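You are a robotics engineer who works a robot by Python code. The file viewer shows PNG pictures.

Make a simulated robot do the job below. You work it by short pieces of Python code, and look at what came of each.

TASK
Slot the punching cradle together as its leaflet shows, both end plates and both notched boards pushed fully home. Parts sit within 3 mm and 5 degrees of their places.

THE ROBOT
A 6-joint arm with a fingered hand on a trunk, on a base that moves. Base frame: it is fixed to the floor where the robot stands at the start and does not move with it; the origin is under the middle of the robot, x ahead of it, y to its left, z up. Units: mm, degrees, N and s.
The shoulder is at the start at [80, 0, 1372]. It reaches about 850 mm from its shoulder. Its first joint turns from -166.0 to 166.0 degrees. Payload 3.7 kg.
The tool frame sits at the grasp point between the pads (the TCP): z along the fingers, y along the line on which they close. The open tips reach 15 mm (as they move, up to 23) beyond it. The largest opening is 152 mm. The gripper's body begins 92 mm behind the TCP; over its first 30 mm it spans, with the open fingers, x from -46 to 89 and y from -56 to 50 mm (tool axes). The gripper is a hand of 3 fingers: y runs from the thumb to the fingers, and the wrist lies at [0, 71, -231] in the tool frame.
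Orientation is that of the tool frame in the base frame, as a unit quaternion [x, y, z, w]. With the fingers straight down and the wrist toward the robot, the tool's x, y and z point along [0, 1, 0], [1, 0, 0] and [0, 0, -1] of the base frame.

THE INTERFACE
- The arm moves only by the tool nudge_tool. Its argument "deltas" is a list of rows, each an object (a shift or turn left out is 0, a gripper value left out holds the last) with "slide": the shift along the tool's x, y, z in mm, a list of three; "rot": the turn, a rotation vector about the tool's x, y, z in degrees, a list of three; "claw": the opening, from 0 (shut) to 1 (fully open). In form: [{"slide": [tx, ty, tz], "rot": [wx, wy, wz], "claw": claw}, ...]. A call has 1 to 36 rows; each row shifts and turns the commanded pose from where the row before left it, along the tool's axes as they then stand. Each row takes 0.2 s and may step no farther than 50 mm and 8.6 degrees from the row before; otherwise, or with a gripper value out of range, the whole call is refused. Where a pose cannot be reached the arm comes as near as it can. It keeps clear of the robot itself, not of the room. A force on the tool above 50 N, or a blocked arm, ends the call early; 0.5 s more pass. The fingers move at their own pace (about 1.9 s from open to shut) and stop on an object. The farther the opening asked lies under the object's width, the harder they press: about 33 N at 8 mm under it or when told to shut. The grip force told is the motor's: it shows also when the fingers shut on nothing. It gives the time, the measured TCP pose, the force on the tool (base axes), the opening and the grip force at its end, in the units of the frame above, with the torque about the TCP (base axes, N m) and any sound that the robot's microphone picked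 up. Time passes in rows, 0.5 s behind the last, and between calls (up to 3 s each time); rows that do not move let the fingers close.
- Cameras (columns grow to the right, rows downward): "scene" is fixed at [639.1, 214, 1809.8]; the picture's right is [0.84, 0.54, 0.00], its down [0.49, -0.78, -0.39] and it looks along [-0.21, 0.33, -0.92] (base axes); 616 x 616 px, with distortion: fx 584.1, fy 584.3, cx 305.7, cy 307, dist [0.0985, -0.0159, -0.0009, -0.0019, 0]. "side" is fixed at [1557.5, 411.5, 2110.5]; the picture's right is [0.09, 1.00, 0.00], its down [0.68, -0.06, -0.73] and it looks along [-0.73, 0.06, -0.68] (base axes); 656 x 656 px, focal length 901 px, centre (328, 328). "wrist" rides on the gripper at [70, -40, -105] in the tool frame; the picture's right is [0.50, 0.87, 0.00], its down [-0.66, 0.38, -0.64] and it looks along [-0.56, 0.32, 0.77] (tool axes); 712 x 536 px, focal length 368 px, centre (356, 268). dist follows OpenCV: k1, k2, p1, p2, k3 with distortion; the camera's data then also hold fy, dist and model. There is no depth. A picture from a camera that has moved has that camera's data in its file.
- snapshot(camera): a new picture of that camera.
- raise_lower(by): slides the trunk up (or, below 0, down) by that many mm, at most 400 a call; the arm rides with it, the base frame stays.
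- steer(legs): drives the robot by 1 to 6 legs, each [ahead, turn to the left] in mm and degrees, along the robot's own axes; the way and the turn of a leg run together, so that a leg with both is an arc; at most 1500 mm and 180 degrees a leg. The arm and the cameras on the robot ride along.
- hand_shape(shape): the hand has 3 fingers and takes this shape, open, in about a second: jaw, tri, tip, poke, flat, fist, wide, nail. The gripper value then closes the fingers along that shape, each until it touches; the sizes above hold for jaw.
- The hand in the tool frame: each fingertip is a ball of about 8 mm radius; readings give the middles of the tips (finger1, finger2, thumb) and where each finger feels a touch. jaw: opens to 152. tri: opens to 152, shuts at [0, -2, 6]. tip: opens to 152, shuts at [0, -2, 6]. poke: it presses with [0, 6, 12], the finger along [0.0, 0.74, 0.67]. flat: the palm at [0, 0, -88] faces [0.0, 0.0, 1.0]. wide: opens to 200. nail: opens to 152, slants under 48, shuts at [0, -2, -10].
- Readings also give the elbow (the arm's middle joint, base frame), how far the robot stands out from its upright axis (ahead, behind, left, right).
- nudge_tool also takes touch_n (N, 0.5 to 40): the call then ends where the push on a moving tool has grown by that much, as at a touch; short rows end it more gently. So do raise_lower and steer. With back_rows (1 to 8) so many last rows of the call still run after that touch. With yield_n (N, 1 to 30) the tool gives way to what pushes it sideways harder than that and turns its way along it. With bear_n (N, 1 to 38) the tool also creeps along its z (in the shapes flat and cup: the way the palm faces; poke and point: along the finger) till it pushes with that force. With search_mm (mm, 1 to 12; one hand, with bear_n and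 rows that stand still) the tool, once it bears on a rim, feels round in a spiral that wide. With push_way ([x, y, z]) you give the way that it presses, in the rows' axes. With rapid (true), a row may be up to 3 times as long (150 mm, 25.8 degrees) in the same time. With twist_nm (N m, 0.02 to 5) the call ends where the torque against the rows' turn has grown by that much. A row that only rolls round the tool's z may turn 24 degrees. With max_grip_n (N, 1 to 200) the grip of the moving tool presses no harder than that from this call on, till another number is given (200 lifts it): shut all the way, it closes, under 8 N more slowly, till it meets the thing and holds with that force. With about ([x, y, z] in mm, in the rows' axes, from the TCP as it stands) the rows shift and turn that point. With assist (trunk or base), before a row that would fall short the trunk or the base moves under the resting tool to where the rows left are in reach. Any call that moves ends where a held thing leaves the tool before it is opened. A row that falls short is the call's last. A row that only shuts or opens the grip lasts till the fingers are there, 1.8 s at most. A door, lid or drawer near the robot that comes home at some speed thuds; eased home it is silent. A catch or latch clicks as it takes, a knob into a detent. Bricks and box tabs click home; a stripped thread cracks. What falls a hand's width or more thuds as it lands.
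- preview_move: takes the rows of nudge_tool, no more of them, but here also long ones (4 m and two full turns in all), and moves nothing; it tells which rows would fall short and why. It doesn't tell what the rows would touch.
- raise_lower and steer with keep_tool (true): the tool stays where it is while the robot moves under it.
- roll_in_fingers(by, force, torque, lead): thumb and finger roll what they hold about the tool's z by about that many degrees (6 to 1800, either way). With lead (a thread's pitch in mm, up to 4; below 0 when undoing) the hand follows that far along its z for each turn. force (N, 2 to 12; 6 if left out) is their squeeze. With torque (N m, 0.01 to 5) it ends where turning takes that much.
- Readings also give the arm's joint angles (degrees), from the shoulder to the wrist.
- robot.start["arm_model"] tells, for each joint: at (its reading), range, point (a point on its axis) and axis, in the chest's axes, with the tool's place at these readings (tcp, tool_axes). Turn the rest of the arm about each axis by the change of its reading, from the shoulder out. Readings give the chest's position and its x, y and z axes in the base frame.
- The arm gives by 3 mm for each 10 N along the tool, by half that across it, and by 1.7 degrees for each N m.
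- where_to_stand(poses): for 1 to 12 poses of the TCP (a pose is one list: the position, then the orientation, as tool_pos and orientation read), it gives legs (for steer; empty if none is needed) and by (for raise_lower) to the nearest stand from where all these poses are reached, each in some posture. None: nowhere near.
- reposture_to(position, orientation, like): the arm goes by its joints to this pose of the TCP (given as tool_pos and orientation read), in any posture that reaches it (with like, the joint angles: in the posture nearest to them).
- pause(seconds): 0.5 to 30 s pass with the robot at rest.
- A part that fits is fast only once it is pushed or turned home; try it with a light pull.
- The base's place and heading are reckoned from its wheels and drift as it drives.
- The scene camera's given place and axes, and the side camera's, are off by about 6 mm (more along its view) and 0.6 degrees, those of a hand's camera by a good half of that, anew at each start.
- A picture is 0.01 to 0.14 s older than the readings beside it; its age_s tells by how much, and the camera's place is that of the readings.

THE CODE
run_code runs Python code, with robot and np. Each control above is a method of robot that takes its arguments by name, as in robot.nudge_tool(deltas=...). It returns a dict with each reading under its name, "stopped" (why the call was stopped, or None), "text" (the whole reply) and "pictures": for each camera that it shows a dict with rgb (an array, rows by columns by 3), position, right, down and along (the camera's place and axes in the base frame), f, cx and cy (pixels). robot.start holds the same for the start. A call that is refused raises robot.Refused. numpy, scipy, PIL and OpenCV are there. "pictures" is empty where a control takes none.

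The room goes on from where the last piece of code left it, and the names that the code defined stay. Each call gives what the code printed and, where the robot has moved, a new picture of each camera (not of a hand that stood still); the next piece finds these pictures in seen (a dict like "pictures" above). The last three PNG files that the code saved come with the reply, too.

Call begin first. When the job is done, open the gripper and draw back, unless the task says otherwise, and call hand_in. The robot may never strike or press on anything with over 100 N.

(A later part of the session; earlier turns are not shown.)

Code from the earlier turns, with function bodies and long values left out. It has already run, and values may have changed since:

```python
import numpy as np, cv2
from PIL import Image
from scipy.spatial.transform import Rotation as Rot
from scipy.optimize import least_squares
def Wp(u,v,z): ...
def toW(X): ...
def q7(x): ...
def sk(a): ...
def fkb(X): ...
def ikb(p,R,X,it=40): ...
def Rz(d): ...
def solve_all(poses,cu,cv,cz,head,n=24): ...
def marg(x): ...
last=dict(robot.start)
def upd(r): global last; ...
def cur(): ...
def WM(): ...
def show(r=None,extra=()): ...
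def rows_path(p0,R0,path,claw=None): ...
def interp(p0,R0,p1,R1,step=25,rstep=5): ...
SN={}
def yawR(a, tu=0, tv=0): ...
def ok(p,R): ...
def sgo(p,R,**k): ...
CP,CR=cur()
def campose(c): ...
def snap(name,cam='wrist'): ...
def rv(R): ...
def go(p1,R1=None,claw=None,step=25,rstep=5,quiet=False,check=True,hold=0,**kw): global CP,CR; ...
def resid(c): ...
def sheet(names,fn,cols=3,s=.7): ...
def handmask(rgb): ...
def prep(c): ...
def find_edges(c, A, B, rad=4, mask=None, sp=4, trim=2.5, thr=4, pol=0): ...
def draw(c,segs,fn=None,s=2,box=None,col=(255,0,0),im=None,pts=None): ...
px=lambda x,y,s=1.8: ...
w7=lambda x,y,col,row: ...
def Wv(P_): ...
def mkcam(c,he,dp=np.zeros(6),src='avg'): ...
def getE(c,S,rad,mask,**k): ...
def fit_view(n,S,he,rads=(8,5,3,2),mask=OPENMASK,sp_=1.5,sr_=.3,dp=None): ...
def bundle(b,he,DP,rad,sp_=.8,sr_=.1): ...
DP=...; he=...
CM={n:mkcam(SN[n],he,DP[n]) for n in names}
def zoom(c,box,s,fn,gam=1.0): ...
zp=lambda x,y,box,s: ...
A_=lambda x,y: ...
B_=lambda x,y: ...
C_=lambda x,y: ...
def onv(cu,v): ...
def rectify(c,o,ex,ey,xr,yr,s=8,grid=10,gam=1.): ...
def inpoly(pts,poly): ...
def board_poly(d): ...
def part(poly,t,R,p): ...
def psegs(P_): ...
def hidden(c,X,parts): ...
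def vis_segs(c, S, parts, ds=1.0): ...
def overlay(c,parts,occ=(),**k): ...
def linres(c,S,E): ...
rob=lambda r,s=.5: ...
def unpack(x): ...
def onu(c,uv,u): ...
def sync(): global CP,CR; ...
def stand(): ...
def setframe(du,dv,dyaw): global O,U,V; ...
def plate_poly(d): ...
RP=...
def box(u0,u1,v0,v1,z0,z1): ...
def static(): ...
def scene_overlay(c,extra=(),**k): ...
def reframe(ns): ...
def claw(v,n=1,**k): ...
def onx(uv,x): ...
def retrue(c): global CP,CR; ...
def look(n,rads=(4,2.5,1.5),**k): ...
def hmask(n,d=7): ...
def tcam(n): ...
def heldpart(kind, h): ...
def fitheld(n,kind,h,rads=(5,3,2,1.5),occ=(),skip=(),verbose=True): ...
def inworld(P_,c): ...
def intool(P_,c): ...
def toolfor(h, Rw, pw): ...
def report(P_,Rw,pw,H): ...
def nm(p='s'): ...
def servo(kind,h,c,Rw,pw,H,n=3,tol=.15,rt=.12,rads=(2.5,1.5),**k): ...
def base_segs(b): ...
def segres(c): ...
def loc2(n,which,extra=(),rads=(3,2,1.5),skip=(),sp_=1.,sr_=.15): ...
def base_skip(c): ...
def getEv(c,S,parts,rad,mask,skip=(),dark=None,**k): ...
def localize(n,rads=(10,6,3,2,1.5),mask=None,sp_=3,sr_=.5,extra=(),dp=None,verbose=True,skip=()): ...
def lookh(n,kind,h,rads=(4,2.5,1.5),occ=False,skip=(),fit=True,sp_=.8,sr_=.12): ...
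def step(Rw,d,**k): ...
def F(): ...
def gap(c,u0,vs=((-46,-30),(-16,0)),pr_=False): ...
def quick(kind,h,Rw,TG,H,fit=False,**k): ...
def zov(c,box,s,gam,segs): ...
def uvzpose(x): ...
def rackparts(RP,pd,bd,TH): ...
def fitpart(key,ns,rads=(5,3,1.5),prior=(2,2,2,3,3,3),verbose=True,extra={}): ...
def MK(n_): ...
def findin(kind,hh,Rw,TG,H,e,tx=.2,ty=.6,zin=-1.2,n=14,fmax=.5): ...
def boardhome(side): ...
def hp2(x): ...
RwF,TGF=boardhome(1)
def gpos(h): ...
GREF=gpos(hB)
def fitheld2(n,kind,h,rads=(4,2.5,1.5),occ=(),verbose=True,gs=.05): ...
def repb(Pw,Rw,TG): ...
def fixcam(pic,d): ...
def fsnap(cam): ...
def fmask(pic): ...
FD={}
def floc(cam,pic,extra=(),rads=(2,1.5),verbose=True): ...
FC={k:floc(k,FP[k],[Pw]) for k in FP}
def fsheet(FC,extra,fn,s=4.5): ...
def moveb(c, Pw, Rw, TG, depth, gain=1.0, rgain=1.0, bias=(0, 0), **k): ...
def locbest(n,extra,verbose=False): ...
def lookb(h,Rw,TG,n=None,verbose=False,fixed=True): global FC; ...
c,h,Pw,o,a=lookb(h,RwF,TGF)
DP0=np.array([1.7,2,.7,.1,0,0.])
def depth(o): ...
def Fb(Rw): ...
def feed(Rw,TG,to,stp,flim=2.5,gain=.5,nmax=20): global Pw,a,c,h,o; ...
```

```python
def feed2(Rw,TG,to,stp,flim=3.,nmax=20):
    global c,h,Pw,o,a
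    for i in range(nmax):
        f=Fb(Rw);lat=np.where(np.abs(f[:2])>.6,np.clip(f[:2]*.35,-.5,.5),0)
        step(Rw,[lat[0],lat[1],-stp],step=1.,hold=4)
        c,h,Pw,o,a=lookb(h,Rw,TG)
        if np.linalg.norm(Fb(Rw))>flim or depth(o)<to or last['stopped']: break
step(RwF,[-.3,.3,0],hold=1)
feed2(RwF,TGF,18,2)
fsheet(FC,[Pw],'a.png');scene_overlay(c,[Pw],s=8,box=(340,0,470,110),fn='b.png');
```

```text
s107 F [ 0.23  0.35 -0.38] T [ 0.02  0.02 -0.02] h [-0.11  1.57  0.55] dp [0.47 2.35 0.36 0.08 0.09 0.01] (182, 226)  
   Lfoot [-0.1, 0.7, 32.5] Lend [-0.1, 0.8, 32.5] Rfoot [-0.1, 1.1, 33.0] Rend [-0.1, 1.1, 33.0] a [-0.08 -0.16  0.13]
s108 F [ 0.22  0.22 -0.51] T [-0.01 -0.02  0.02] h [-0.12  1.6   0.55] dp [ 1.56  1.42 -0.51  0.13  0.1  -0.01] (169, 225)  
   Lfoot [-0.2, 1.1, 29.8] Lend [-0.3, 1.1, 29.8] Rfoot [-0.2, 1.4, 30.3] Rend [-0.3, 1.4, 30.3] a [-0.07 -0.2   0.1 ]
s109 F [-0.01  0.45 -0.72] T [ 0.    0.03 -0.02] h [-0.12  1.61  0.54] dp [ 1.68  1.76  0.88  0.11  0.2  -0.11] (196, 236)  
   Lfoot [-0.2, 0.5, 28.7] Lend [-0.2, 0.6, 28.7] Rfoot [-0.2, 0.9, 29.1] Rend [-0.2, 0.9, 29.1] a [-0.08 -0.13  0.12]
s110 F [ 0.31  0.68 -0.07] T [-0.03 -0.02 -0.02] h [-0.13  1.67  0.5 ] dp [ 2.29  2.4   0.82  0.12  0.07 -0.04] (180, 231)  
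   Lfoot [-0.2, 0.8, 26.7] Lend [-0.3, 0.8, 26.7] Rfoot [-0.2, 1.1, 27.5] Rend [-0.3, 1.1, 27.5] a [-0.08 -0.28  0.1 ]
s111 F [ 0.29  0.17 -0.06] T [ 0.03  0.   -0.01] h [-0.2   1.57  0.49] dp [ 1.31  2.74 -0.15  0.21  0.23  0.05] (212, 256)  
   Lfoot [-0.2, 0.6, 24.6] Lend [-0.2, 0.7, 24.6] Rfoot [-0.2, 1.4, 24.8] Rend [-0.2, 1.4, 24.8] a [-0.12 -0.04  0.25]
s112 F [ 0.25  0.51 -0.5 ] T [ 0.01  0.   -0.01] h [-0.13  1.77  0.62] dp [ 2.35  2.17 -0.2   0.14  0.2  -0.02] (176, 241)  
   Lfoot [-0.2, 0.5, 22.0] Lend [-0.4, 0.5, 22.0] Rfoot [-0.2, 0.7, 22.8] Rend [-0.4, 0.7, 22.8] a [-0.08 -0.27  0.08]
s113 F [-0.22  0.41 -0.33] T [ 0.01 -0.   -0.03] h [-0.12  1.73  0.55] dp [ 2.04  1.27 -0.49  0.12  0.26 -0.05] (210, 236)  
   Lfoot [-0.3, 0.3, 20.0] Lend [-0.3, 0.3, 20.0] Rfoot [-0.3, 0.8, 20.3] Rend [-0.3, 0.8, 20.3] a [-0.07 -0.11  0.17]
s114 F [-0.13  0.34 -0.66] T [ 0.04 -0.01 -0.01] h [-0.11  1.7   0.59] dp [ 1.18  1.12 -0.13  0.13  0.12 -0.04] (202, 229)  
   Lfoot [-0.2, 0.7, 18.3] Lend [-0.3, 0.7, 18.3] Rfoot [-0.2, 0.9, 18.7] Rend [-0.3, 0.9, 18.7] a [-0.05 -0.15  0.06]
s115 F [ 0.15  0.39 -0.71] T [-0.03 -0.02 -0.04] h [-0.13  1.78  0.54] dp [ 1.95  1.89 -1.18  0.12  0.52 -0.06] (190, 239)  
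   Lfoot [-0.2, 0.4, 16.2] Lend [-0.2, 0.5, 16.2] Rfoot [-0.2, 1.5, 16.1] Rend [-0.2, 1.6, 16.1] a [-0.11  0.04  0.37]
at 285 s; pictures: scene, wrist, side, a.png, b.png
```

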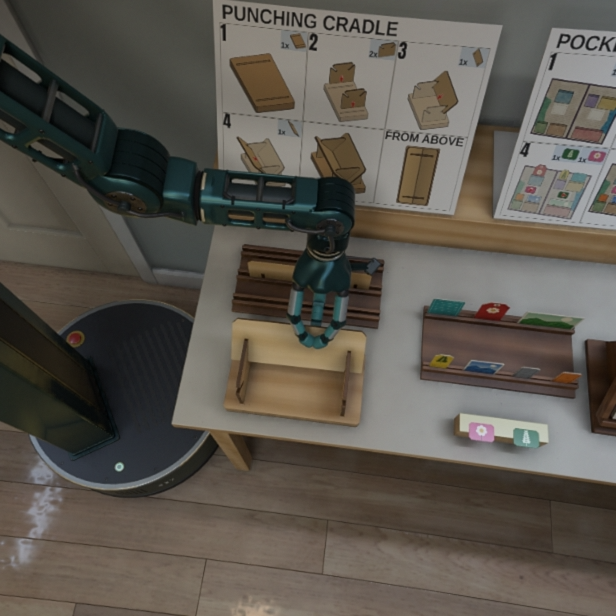

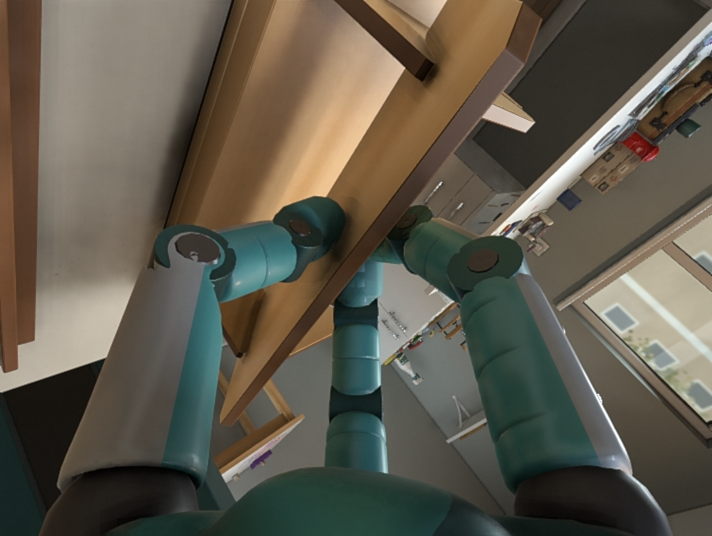

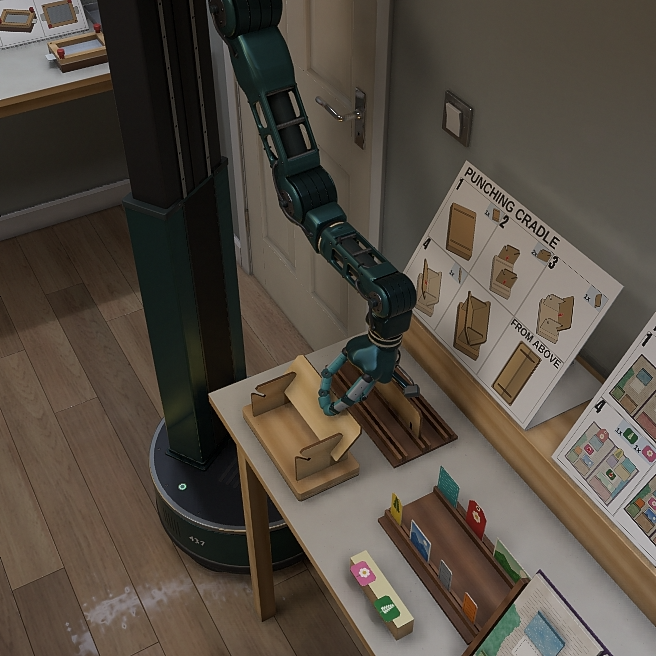

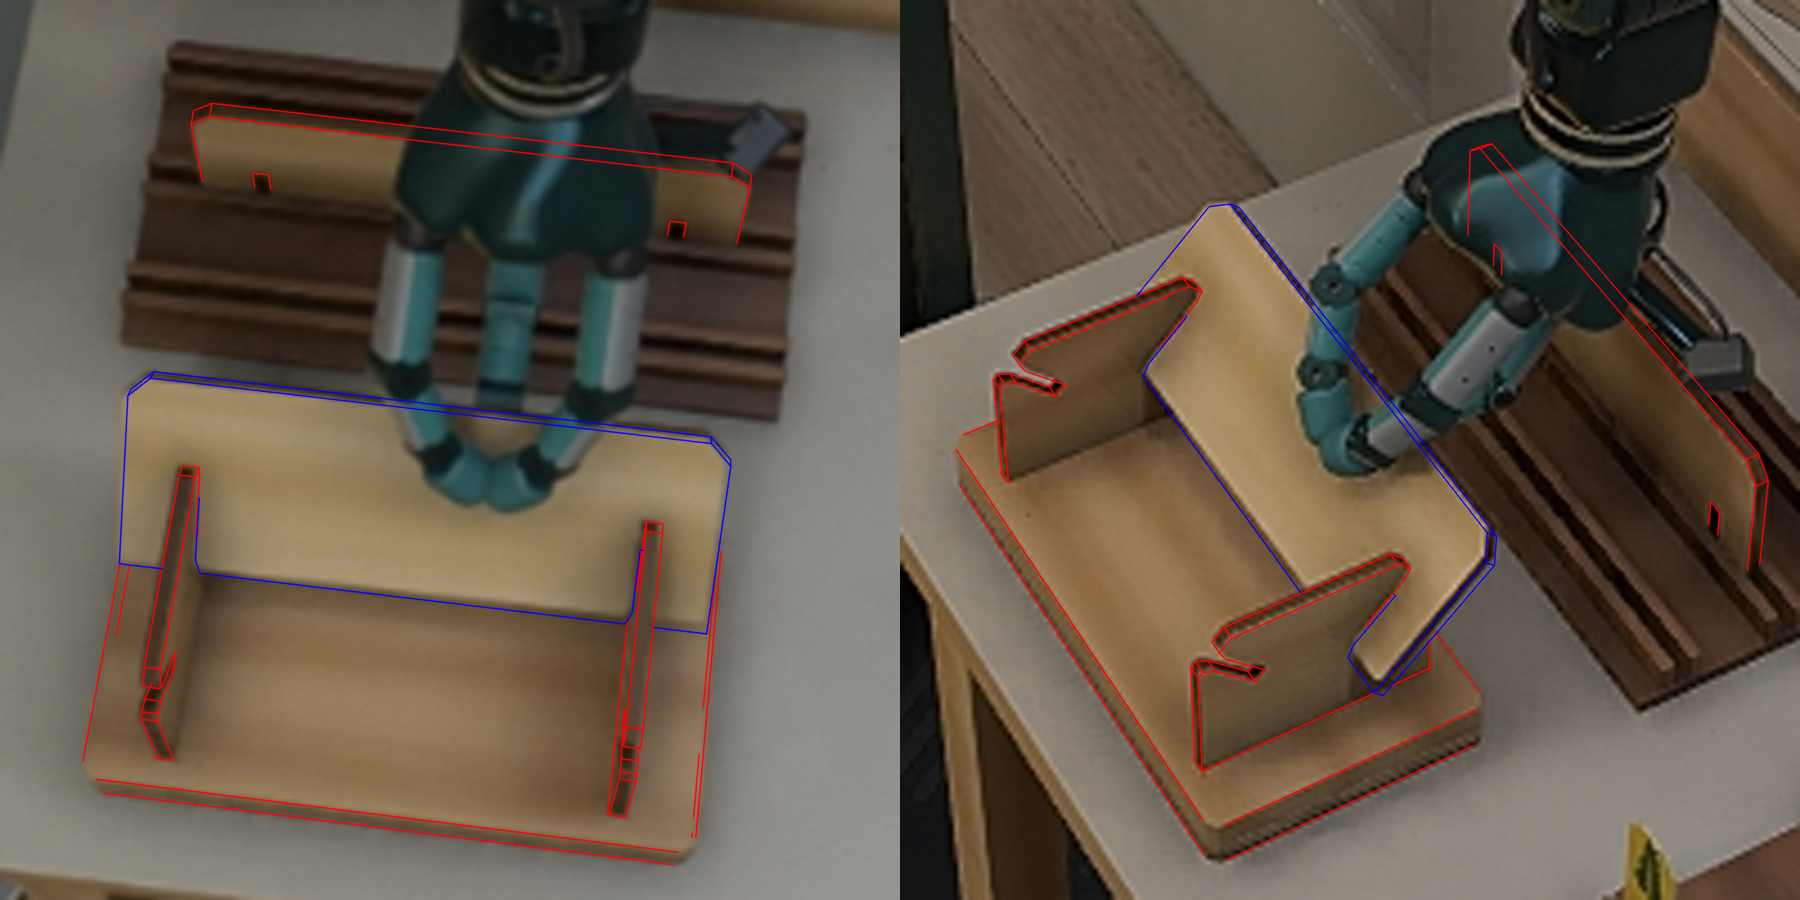

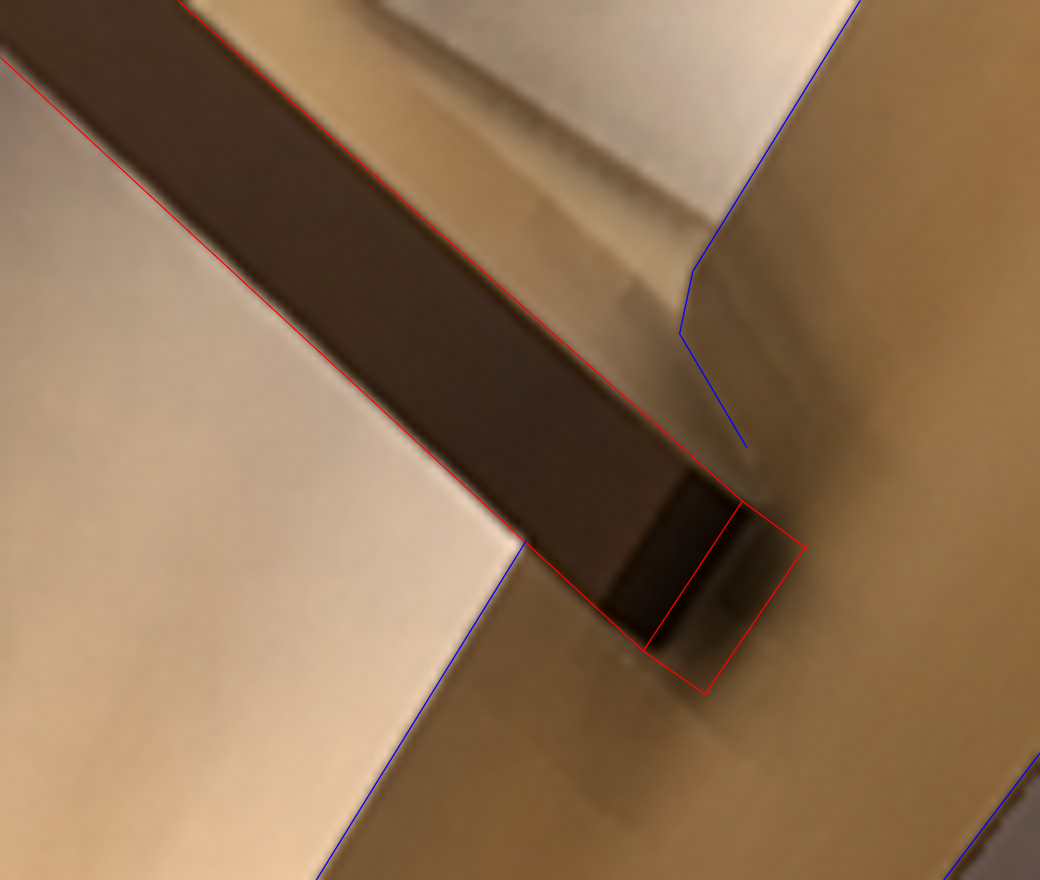

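```python
feed2(RwF,TGF,4,2.5,flim=2.5)
if np.linalg.norm(Fb(RwF))<2.5: feed2(RwF,TGF,-4,1,flim=3.5,nmax=12)
fsheet(FC,[Pw],'a.png');print(last['text'])
```

```text
s116 F [ 0.18  0.28 -0.09] T [ 0.02  0.03 -0.03] h [-0.09  1.78  0.57] dp [ 1.27  1.28  0.27  0.15  0.31 -0.13] (226, 245)  
   Lfoot [-0.2, 0.2, 13.3] Lend [-0.3, 0.2, 13.3] Rfoot [-0.2, 0.6, 13.7] Rend [-0.3, 0.6, 13.7] a [ 0.01 -0.13  0.12]
s117 F [ 0.16  0.7  -0.65] T [-0.01  0.   -0.04] h [-0.11  1.85  0.56] dp [ 2.95  1.59 -0.55  0.21  0.2   0.04] (180, 272)  
   Lfoot [-0.0, 0.5, 10.8] Lend [-0.2, 0.5, 10.8] Rfoot [-0.0, 0.9, 11.8] Rend [-0.2, 0.9, 11.8] a [ 0.03 -0.32  0.15]
s118 F [ 0.29  0.67 -0.28] T [ 0.01 -0.01 -0.03] h [-0.09  1.82  0.57] dp [ 2.6   2.76  0.39 -0.04  0.11 -0.11] (188, 261)  
   Lfoot [0.1, 0.2, 9.8] Lend [-0.0, 0.4, 9.8] Rfoot [0.1, 0.3, 10.6] Rend [-0.0, 0.4, 10.6] a [-0.21 -0.27  0.03]
s119 F [ 0.05  0.41 -0.49] T [-0.01 -0.03 -0.03] h [-0.09  1.79  0.55] dp [ 2.23  1.34  0.92 -0.02  0.19 -0.1 ] (185, 281)  
   Lfoot [-0.1, -0.4, 6.5] Lend [-0.2, -0.3, 6.5] Rfoot [-0.1, -0.1, 7.2] Rend [-0.2, -0.0, 7.2] a [-0.21 -0.22  0.09]
s120 F [-0.11  0.32 -0.57] T [ 0.    0.01 -0.01] h [-0.11  1.84  0.54] dp [ 3.21  2.48  0.7   0.22 -0.04  0.01] (193, 298)  
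   Lfoot [0.7, -0.0, 4.1] Lend [0.4, -0.0, 4.1] Rfoot [0.6, -0.0, 5.6] Rend [0.4, 0.0, 5.6] a [-0.01 -0.5   0.01]
s121 F [ 0.4   0.9  -0.34] T [-0.    0.02  0.  ] h [-0.09  1.94  0.58] dp [ 2.46  1.37  0.99  0.29  0.   -0.06] (230, 321)  
   Lfoot [0.2, -0.4, 1.8] Lend [-0.1, -0.4, 1.8] Rfoot [0.2, -0.6, 3.3] Rend [-0.1, -0.6, 3.3] a [ 0.1  -0.53 -0.06]
s122 F [-0.27  0.8  -0.43] T [ 0.02  0.01 -0.01] h [-0.07  1.86  0.56] dp [ 3.02  1.85  0.46  0.22 -0.05  0.01] (201, 288)  
   Lfoot [1.1, -0.3, 0.4] Lend [0.7, -0.3, 0.4] Rfoot [1.0, -0.3, 2.2] Rend [0.7, -0.3, 2.2] a [ 0.04 -0.59  0.01]
s123 F [ 0.13  0.86 -0.53] T [ 0.   -0.01 -0.02] h [-0.09  1.67  0.59] dp [2.87 1.62 0.61 0.16 0.07 0.01] (189, 267)  
   Lfoot [0.4, 0.2, -0.8] Lend [0.3, 0.2, -0.8] Rfoot [0.4, 0.3, -0.2] Rend [0.3, 0.2, -0.2] a [ 0.04 -0.22  0.01]
s124 F [ 0.29  0.75 -0.04] T [0.05 0.01 0.01] h [-0.06  1.39  0.51] dp [ 2.95  1.19  1.1   0.11  0.06 -0.06] (213, 297)  
   Lfoot [0.6, -0.6, 0.1] Lend [0.7, -0.6, 0.1] Rfoot [0.6, -0.4, -0.2] Rend [0.7, -0.4, -0.2] a [0.02 0.09 0.05]
s125 F [ 0.05 -1.29  0.74] T [-0.01  0.03  0.01] h [-0.1   1.13  0.56] dp [ 2.56  1.73  1.49  0.23  0.02 -0.05] (219, 303)  
   Lfoot [0.5, -0.1, 0.2] Lend [0.6, -0.1, 0.2] Rfoot [0.5, -0.2, -0.7] Rend [0.6, -0.2, -0.7] a [ 0.03  0.29 -0.03]
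s126 F [ 1.51 -0.69  2.95] T [-0.    0.   -0.01] h [-0.08  1.    0.61] dp [ 2.82  1.74  1.34  0.13  0.04 -0.13] (213, 311)  
   Lfoot [0.5, -0.1, 0.0] Lend [0.7, -0.1, 0.0] Rfoot [0.5, -0.4, -1.1] Rend [0.7, -0.4, -1.1] a [-0.05  0.37 -0.09]
clock: 299.6
tool_pos: [483.7, 493.4, 906.6]
orientation: [0.901, 0.202, 0.072, 0.377]
wrist_force: [0.9, 1.6, 3.0]
mean force: [0.69, 2.09, 2.57]
ft_torque: [0.0, -0.01, -0.01]
opening: 6.1
grip_force: 33.2
shape: jaw
fingertips: [[5.0, 3.5, 5.0], [-4.7, 3.2, 3.5], [-0.1, -13.0, 6.2]]
touch: [-, -, [0.5, -9.0, 6.5]]
joint angles: [30.5, 27.7, 0.0, 55.9, -5.0, -85.2, 93.0]
elbow: [212.8, 479.8, 1184.4]
joints allow a turn about the tool's z of: [70.0, -30.0]
trunk travel left (down, up): [-832.0, 8.0]
robot x, y, heading: [0.2, 326.1, 57.6]
stands out: [547.0, 268.0, 304.0, 344.0]
chest position: [-0.4, 326.9, 1470.5]
chest axes: [[0.5347, 0.845, -0.0002], [-0.845, 0.5347, -0.0002], [-0.0001, 0.0003, 1.0]]
at 300 s; pictures: scene, wrist, side, a.png
```

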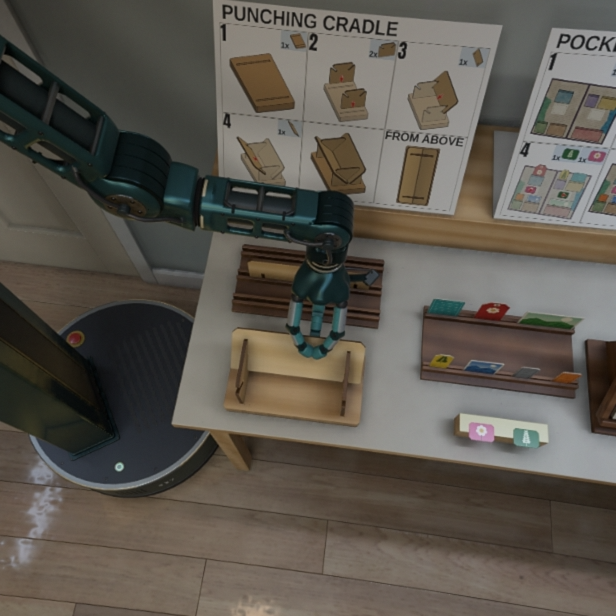

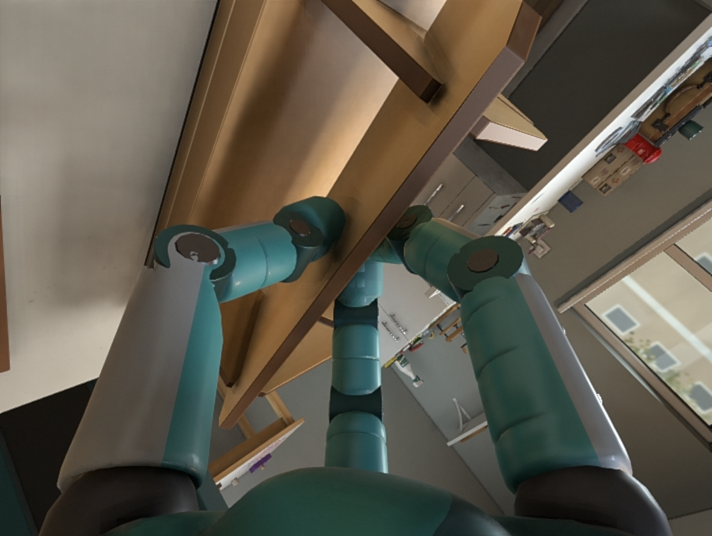

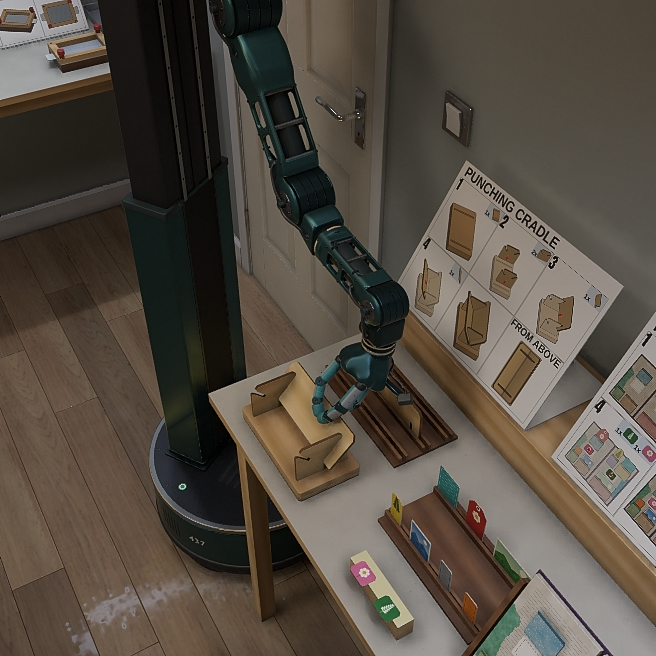

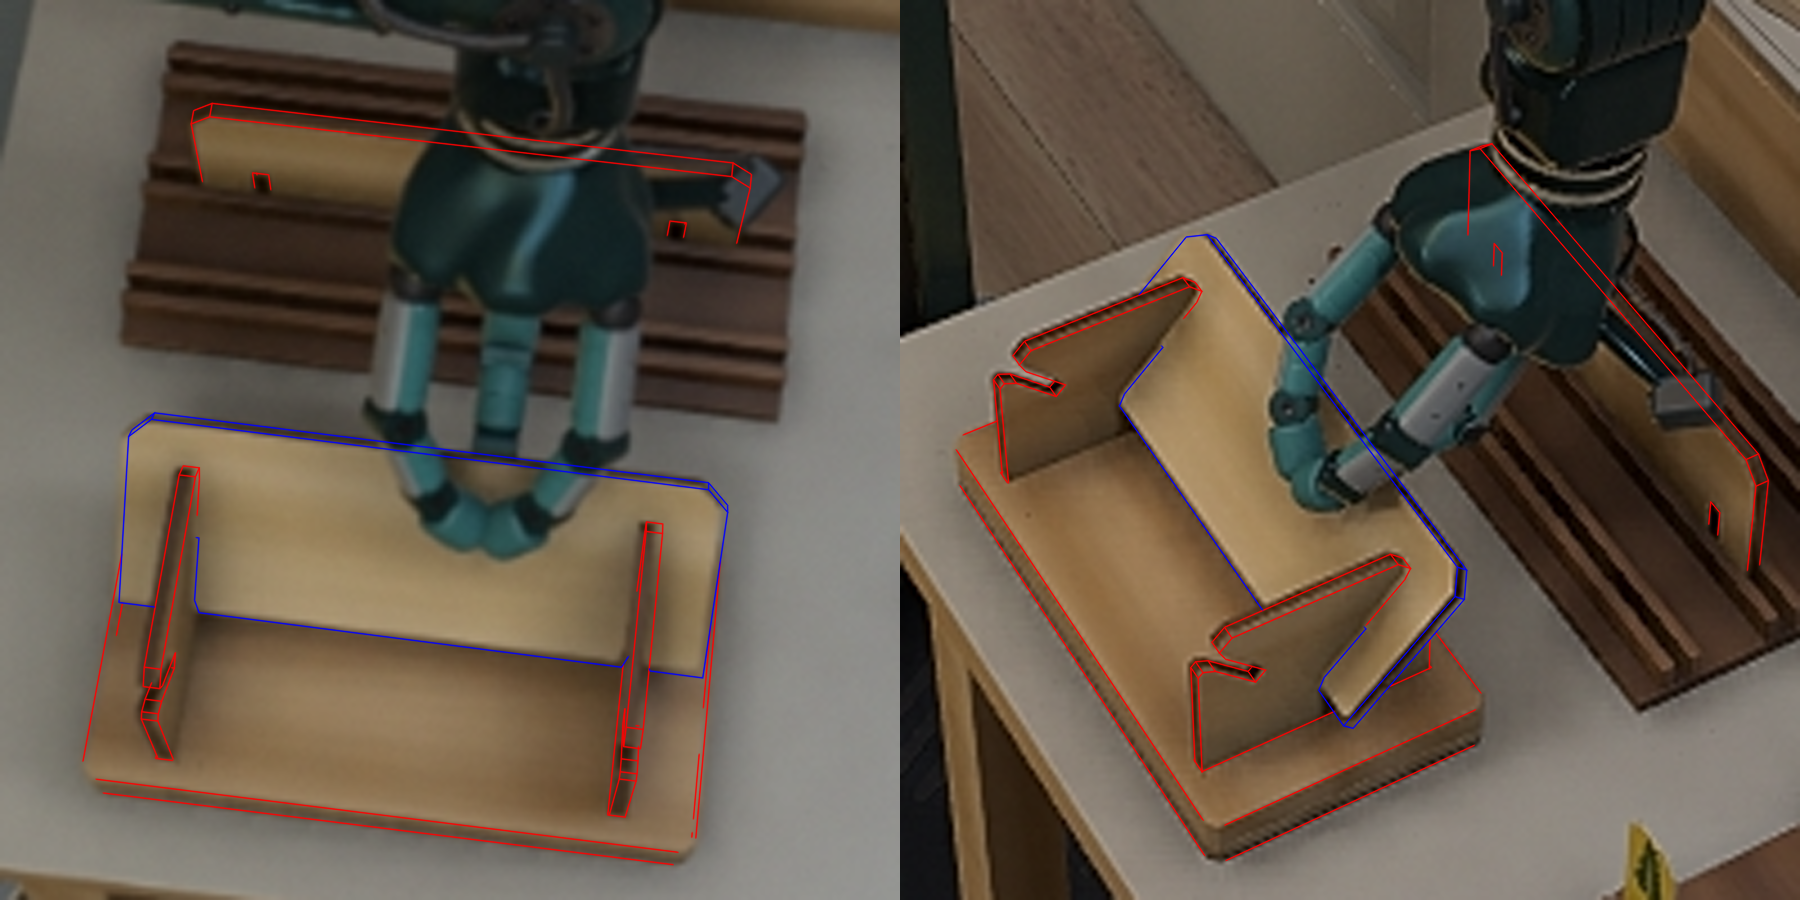

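```python
step(RwF,[.4,0,-1.3],hold=4);c,h,Pw,o,a=lookb(h,RwF,TGF)
step(RwF,[0,0,2.2],hold=4);c,h,Pw,o,a=lookb(h,RwF,TGF)
claw(.22,2)
go(CP+RwF[:,2]*50,step=5,hold=2,touch_n=4)
```

```text
s127 F [ 0.32 -0.07  4.26] T [ 0.01 -0.01  0.  ] h [-0.    1.01  0.65] dp [ 2.46  1.7   1.25  0.1   0.08 -0.04] (219, 314)  
   Lfoot [0.3, -0.1, -0.0] Lend [0.6, -0.2, -0.0] Rfoot [0.3, -0.4, -1.3] Rend [0.6, -0.5, -1.3] a [ 0.11  0.44 -0.09]
s128 F [1.97 0.72 0.97] T [ 0.02  0.   -0.01] h [-0.02  1.07  0.64] dp [ 2.9   1.7   1.24  0.12  0.06 -0.05] (205, 303)  
   Lfoot [0.5, -0.2, -0.1] Lend [0.7, -0.2, -0.1] Rfoot [0.5, -0.5, -1.1] Rend [0.7, -0.5, -1.1] a [ 0.01  0.35 -0.09]
t 303.9 uvz [ 23.85  37.54 906.9 ] y [0.009, -0.705, 0.709] z [-0.027, -0.709, -0.704] F [ 1.31 -0.5   0.2 ] T [ 0.01 -0.02  0.  ] open 35.3 grip 0.1 q [30.5, 27.7, 0.0, 55.8, -5.0, -85.2, 93.0] stop None
    mean force : [0.5, 0.6, 0.51]
    fingertips : [[22.1, 13.3, 6.0], [-21.8, 13.2, 5.9], [0.4, -25.0, 5.9]]
    joints allow a turn about the tool's z of : [70.0, -30.0]
t 306.4 uvz [ 25.39  73.27 943.  ] y [0.009, -0.705, 0.709] z [-0.027, -0.709, -0.704] F [-0.1   0.27 -0.4 ] T [ 0.    0.01 -0.02] open 35.0 grip 0.0 q [26.1, 27.0, 0.0, 65.0, -4.9, -93.9, 96.7] stop None
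    mean force : [0.03, -0.01, 0.32]
    joints allow a turn about the tool's z of : [70.0, -50.0]
at 306 s; pictures: scene, wrist, side
```

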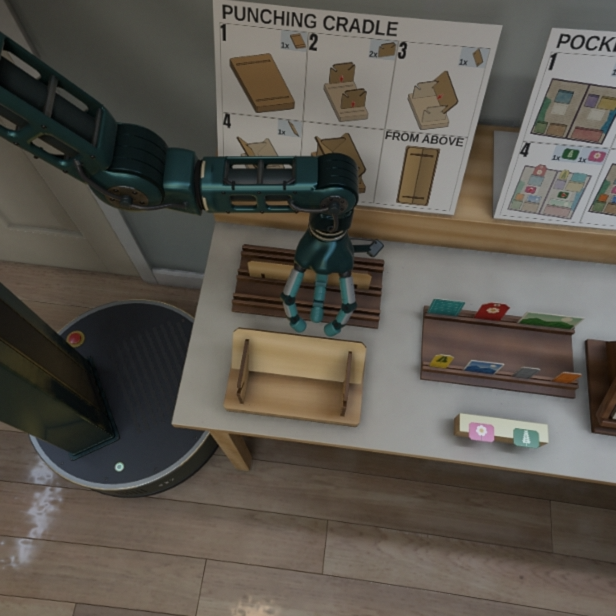

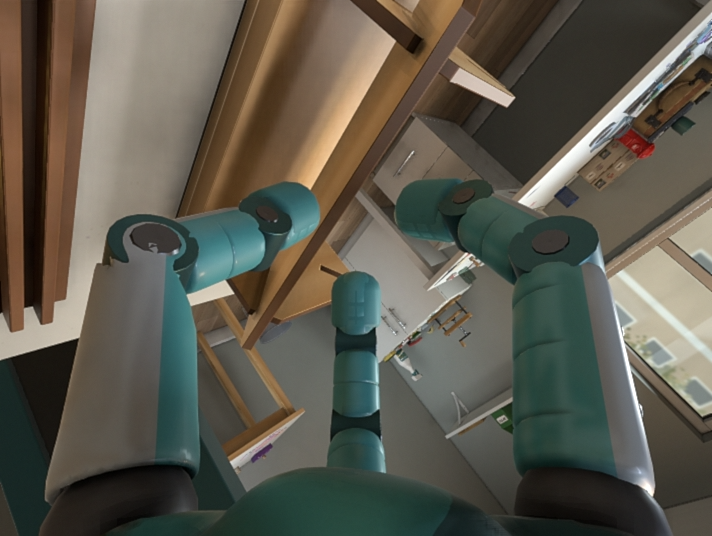

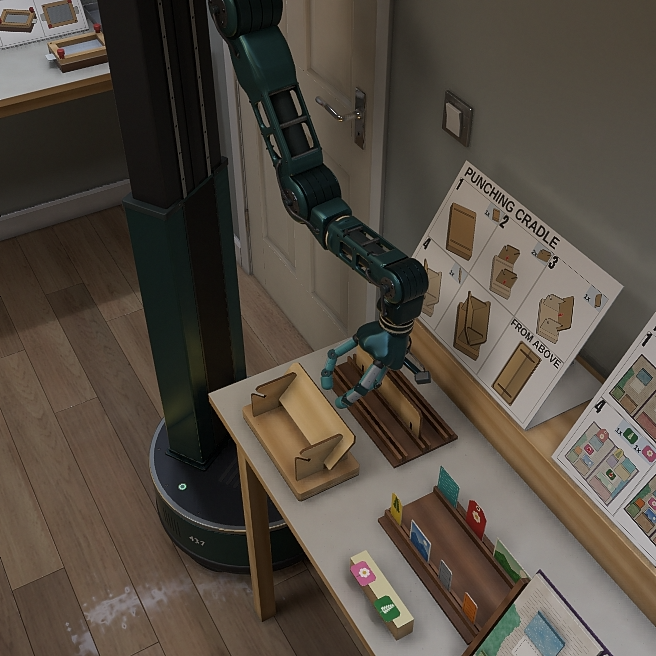

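```python
go(Wp(40,80,985),yawR(10,-10),quiet=True);claw(1,1)
RP['bF']=np.r_[toW(TGF),-45,0,0];print(RP['bF'])
ns=[]
for p,R in[(Wp(80,70,975),yawR(10)),(Wp(100,20,970),yawR(30)),(Wp(70,-30,970),yawR(65)),(Wp(-10,-10,970),yawR(35))]:
    try: go(p,R,quiet=True,hold=3)
    except RuntimeError as ex: print(str(ex)[:150]);continue
    n=nm();snap(n);ns.append(n)
for it in range(2):
    for n in ns: localize(n,rads=(5,2.5,1.5),sp_=.8,sr_=.12,verbose=it==1)
    for k in('PL','PR','bF'): fitpart(k,ns,rads=(3,1.5),verbose=it==1)
ims=[scene_overlay(CM[n],s=1) for n in ns]
while len(ims)<4: ims.append(ims[0]*0)
Image.fromarray(np.vstack([np.hstack(ims[:2]),np.hstack(ims[2:4])])).save('a.png')
poses={}
for k,p_,R_ in [('b1',(28,184,886),yawR(0)),('b1u',(28,184,990),yawR(0)),('mid',(28,30,1005),yawR(0,10)),('near',(28,-46,899),yawR(0,45)),('nearM',(28,-90,945),yawR(0,45)),('nearU',(28,-112,966),yawR(0,45))]:
    poses[k]=(Wp(*p_),R_)
print(' '*26,' '.join('%7s'%k for k in poses))
for cu,cv,hd in[(-470,-200,35),(-430,-260,35),(-400,-290,40),(-400,-290,20),(-350,-330,45),(-300,-360,50)]:
    for cz in(1410,1440,1470):
        r=solve_all(poses,cu,cv,cz,25+hd,n=14)
        print('%26s'%str((cu,cv,hd,cz)),' '.join('%7s'%('%d/%d'%max((int(marg(x)),int(s)) for x,s in o_ if x[5]>0) if any(x[5]>0 for x,s in o_) else '.') for k,o_ in r.items()))
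```

```text
t 310.3 uvz [ 37.78  78.72 986.3 ] y [-0.176, -0.968, 0.177] z [0.001, -0.18, -0.984] F [-0.31  0.04  1.7 ] T [0.02 0.02 0.  ] open 151.3 grip 0.1 q [43.2, 27.1, 0.0, 80.2, 30.8, -103.6, 97.0] stop None
    mean force : [0.02, 0.06, 0.0]
    fingertips : [[73.2, 42.2, 6.3], [-72.7, 41.6, 6.5], [0.0, -83.8, 5.8]]
    joints allow a turn about the tool's z of : [70.0, -20.0]
[  0.49  56.3  916.   -45.     0.     0.  ]
s129 dp [ 1.28  1.46 -0.93 -0.09  0.02  0.02] n 756 med 0.22 | true-cmd [-1.95  0.41  0.32] [-0.49  0.1   0.04]
s130 dp [ 1.36  1.77 -0.02 -0.28  0.05  0.05] n 776 med 0.27 | true-cmd [-0.66  1.16  0.29] [-0.14  0.08  0.24]
s131 dp [-0.54  0.51  0.72 -0.13  0.03  0.11] n 762 med 0.26 | true-cmd [-0.74  0.22  2.16] [-0.12  0.02  0.16]
s132 dp [-1.44  0.31 -1.1   0.02  0.1  -0.1 ] n 460 med 0.17 | true-cmd [-2.62  0.38 -2.06] [-0.07 -0.21 -0.21]
PL [-84.76  -0.36 913.58   0.49   0.09 -90.29] sd [0.12 0.06 0.11 0.21 0.1  0.14] med 0.25
PR [ 85.66   0.08 914.08   0.05   0.18 -90.03] sd [0.04 0.05 0.08 0.08 0.09 0.04] med 0.18
bF [  0.68  56.2  916.01 -44.56   0.04   0.05] sd [0.03 0.02 0.04 0.03 0.03 0.02] med 0.2
                                b1     b1u     mid    near   nearM   nearU
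    (-470, -200, 35, 1410)   41/47   29/81  13/106   14/29    7/49    4/54
    (-470, -200, 35, 1440)   25/22   34/74  17/102       .    8/30    5/39
    (-470, -200, 35, 1470)       .   40/66   21/97       .       .     9/0
    (-430, -260, 35, 1410)   39/44   34/80  18/112   19/61   12/75    9/79
    (-430, -260, 35, 1440)   21/15   39/73  21/109   20/45   13/65    9/70
    (-430, -260, 35, 1470)       .   45/64       .   22/14   14/51   10/58
    (-400, -290, 40, 1410)   41/47   35/82  19/114   22/71   14/84   11/88
    (-400, -290, 40, 1440)   25/22   39/76  23/111   23/59   15/75   11/81
    (-400, -290, 40, 1470)       .   42/67  28/107   24/41   16/64   12/71
    (-400, -290, 20, 1410)   36/39   34/78  21/114   26/75   18/87   14/92
    (-400, -290, 20, 1440)       .   37/71  26/111   26/64   18/80   14/85
    (-400, -290, 20, 1470)       .   40/61  30/106   27/49   19/70   15/77
    (-350, -330, 45, 1410)   41/53   30/86  22/114   28/81   19/92   15/97
    (-350, -330, 45, 1440)   31/32   32/80  26/111   28/73   19/86   15/91
    (-350, -330, 45, 1470)       .   35/71  31/107   29/61   20/79   16/84
    (-300, -360, 50, 1410)   34/60   24/90  24/111   33/84   23/95  18/100
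    (-300, -360, 50, 1440)   37/41   26/84  29/107   34/78   24/91   19/96
    (-300, -360, 50, 1470)       .       .  34/103   34/71   24/85   19/91
at 318 s; pictures: scene, wrist, side, a.png
```

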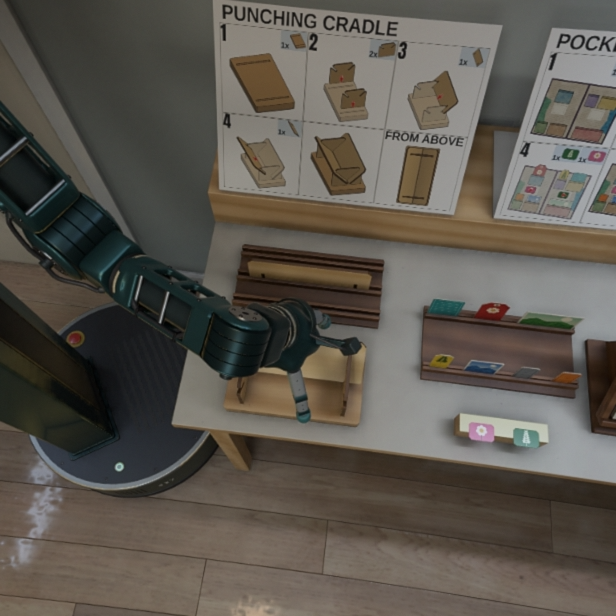

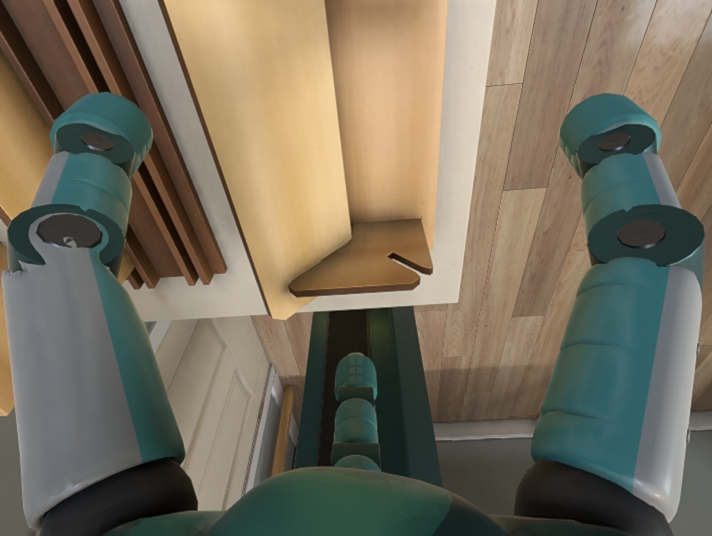

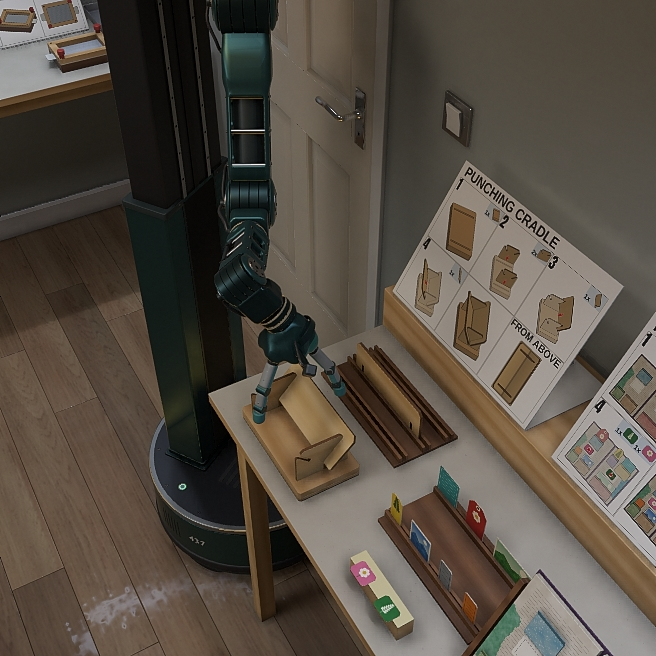

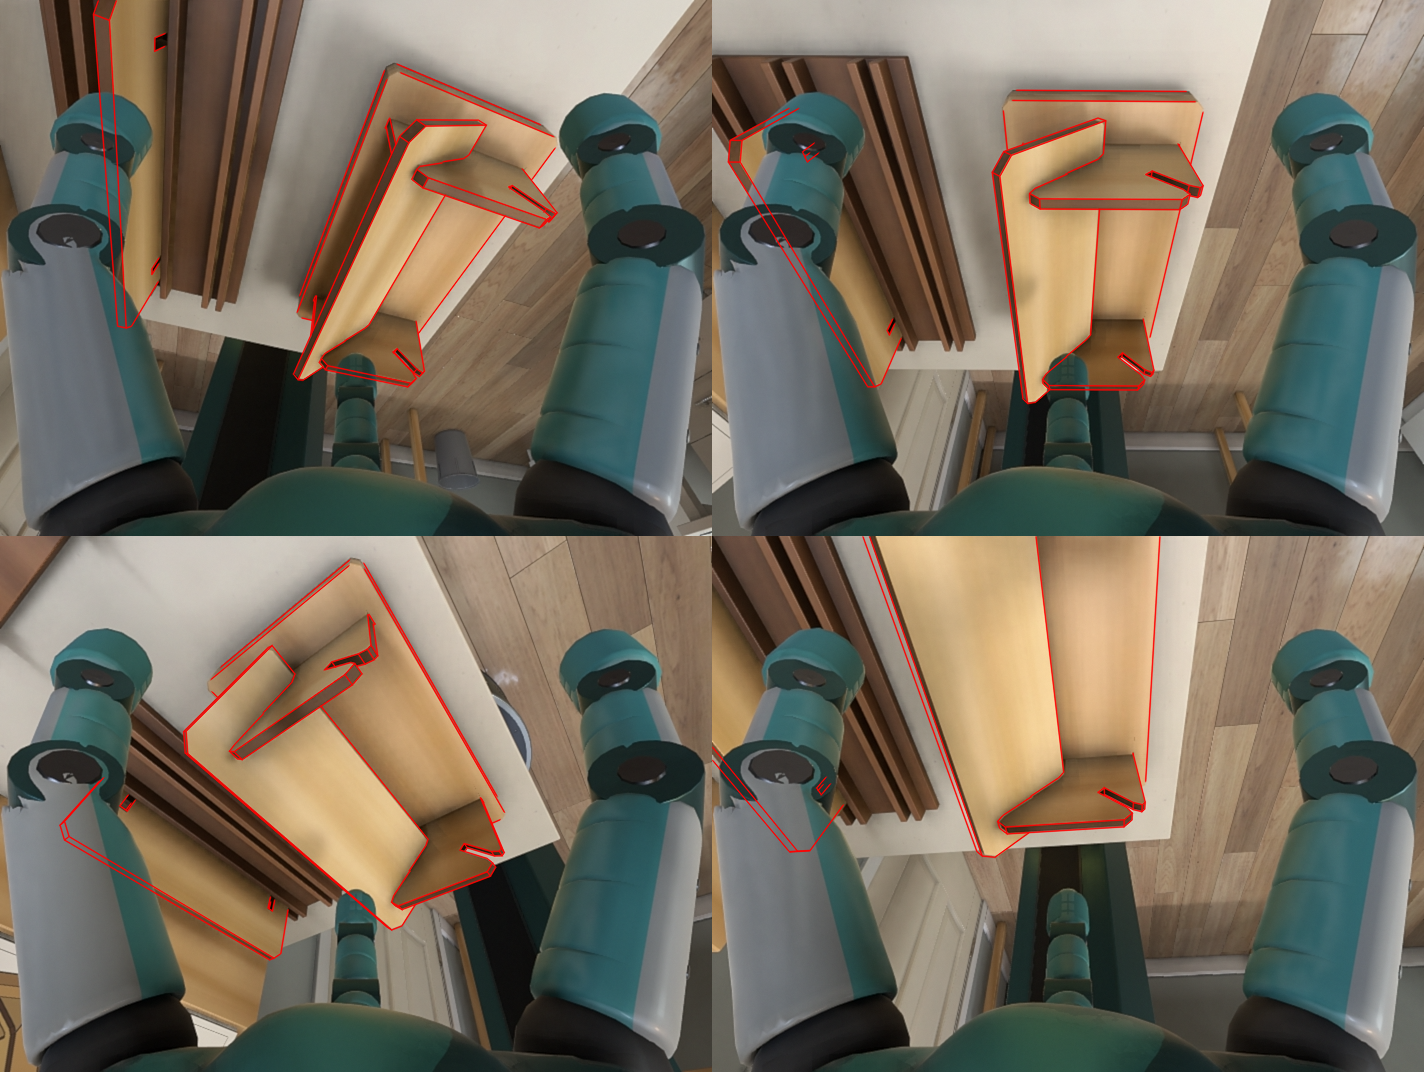

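```python
go(Wp(-10,-20,985),yawR(32),quiet=True)
r=upd(robot.raise_lower(by=-20,keep_tool=True));stand()
r=upd(robot.steer(legs=[[0,56],[-430,0]],keep_tool=True));show();stand()
```

```text
stand [-482.76   91.73] 32.6 chest 1454.5 [430.0, 268.0, 304.0, 442.0]
t 332.3 uvz [ -8.35 -11.97 986.3 ] y [-0.513, -0.858, -0.0] z [0.002, -0.001, -1.0] F [-0.13 -0.05 -1.  ] T [-0.    0.01  0.  ] open 151.4 grip 0.2 q [110.0, 30.5, 0.0, 75.6, 39.2, -95.2, 108.7] stop stopped in leg 2: the robot was blocked (the scanner: something stands in the base's way); the commanded pose is now the measured one
    stops so far : 1
    stopped in leg 2 : the robot was blocked (the scanner: something stands in the base's way); the commanded pose is now the measured one
stand [-480.56    7.73] 90.3 chest 1454.6 [268.0, 268.0, 304.0, 583.0]
at 332 s; pictures: scene, wrist, side
```

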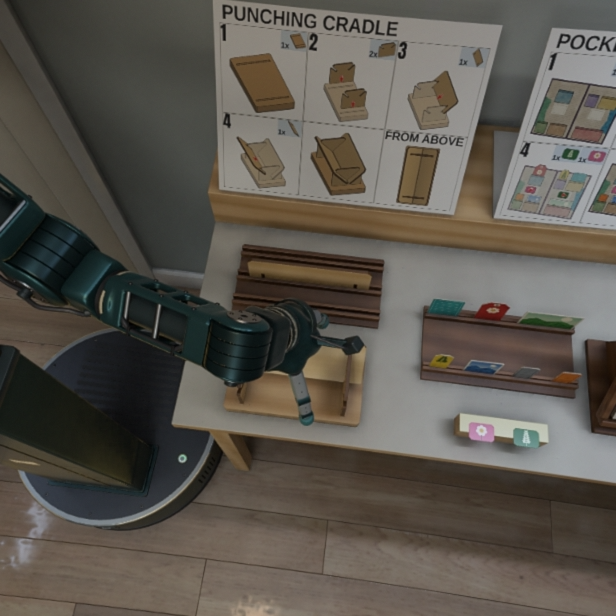

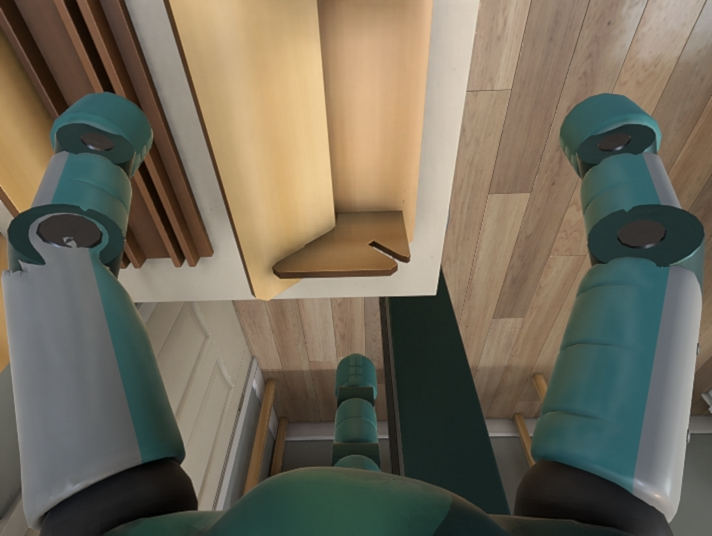

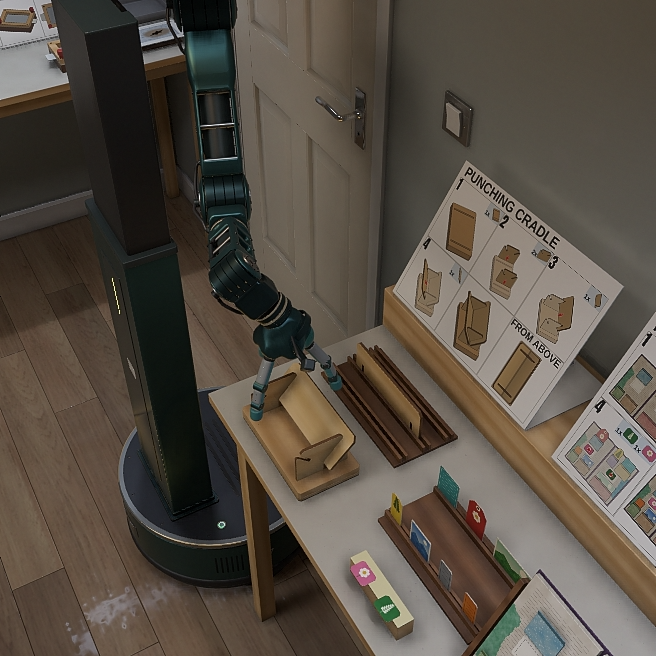

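```python
r=upd(robot.steer(legs=[[80,0],[0,-15],[-200,0]],keep_tool=True));show();stand()
if not r['stopped']:
    r=upd(robot.steer(legs=[[0,34],[-200,0]],keep_tool=True));show();stand()
```

```text
t 340.9 uvz [ -9.33 -19.24 986.5 ] y [-0.524, -0.852, 0.006] z [-0.005, -0.004, -1.0] F [ 0.95 -0.56  0.  ] T [-0.02  0.01  0.01] open 151.4 grip 0.0 q [80.2, 31.5, 0.0, 73.8, 35.0, -86.0, 119.8] stop None
    stops so far : 1
stand [-537.58 -111.1 ] 75.0 chest 1456.2 [318.0, 268.0, 304.0, 589.0]
t 350.7 uvz [ -8.71 -17.44 985.2 ] y [-0.518, -0.855, 0.004] z [-0.004, -0.003, -1.0] F [ 1.64  0.44 -0.5 ] T [-0.    0.02  0.03] open 151.4 grip 0.1 q [90.9, 32.1, 0.0, 72.7, 25.6, -74.1, 139.5] stop None
    stops so far : 1
stand [-465.57 -300.04] 109.9 chest 1454.2 [268.0, 268.0, 304.0, 632.0]
at 351 s; pictures: scene, wrist, side
```

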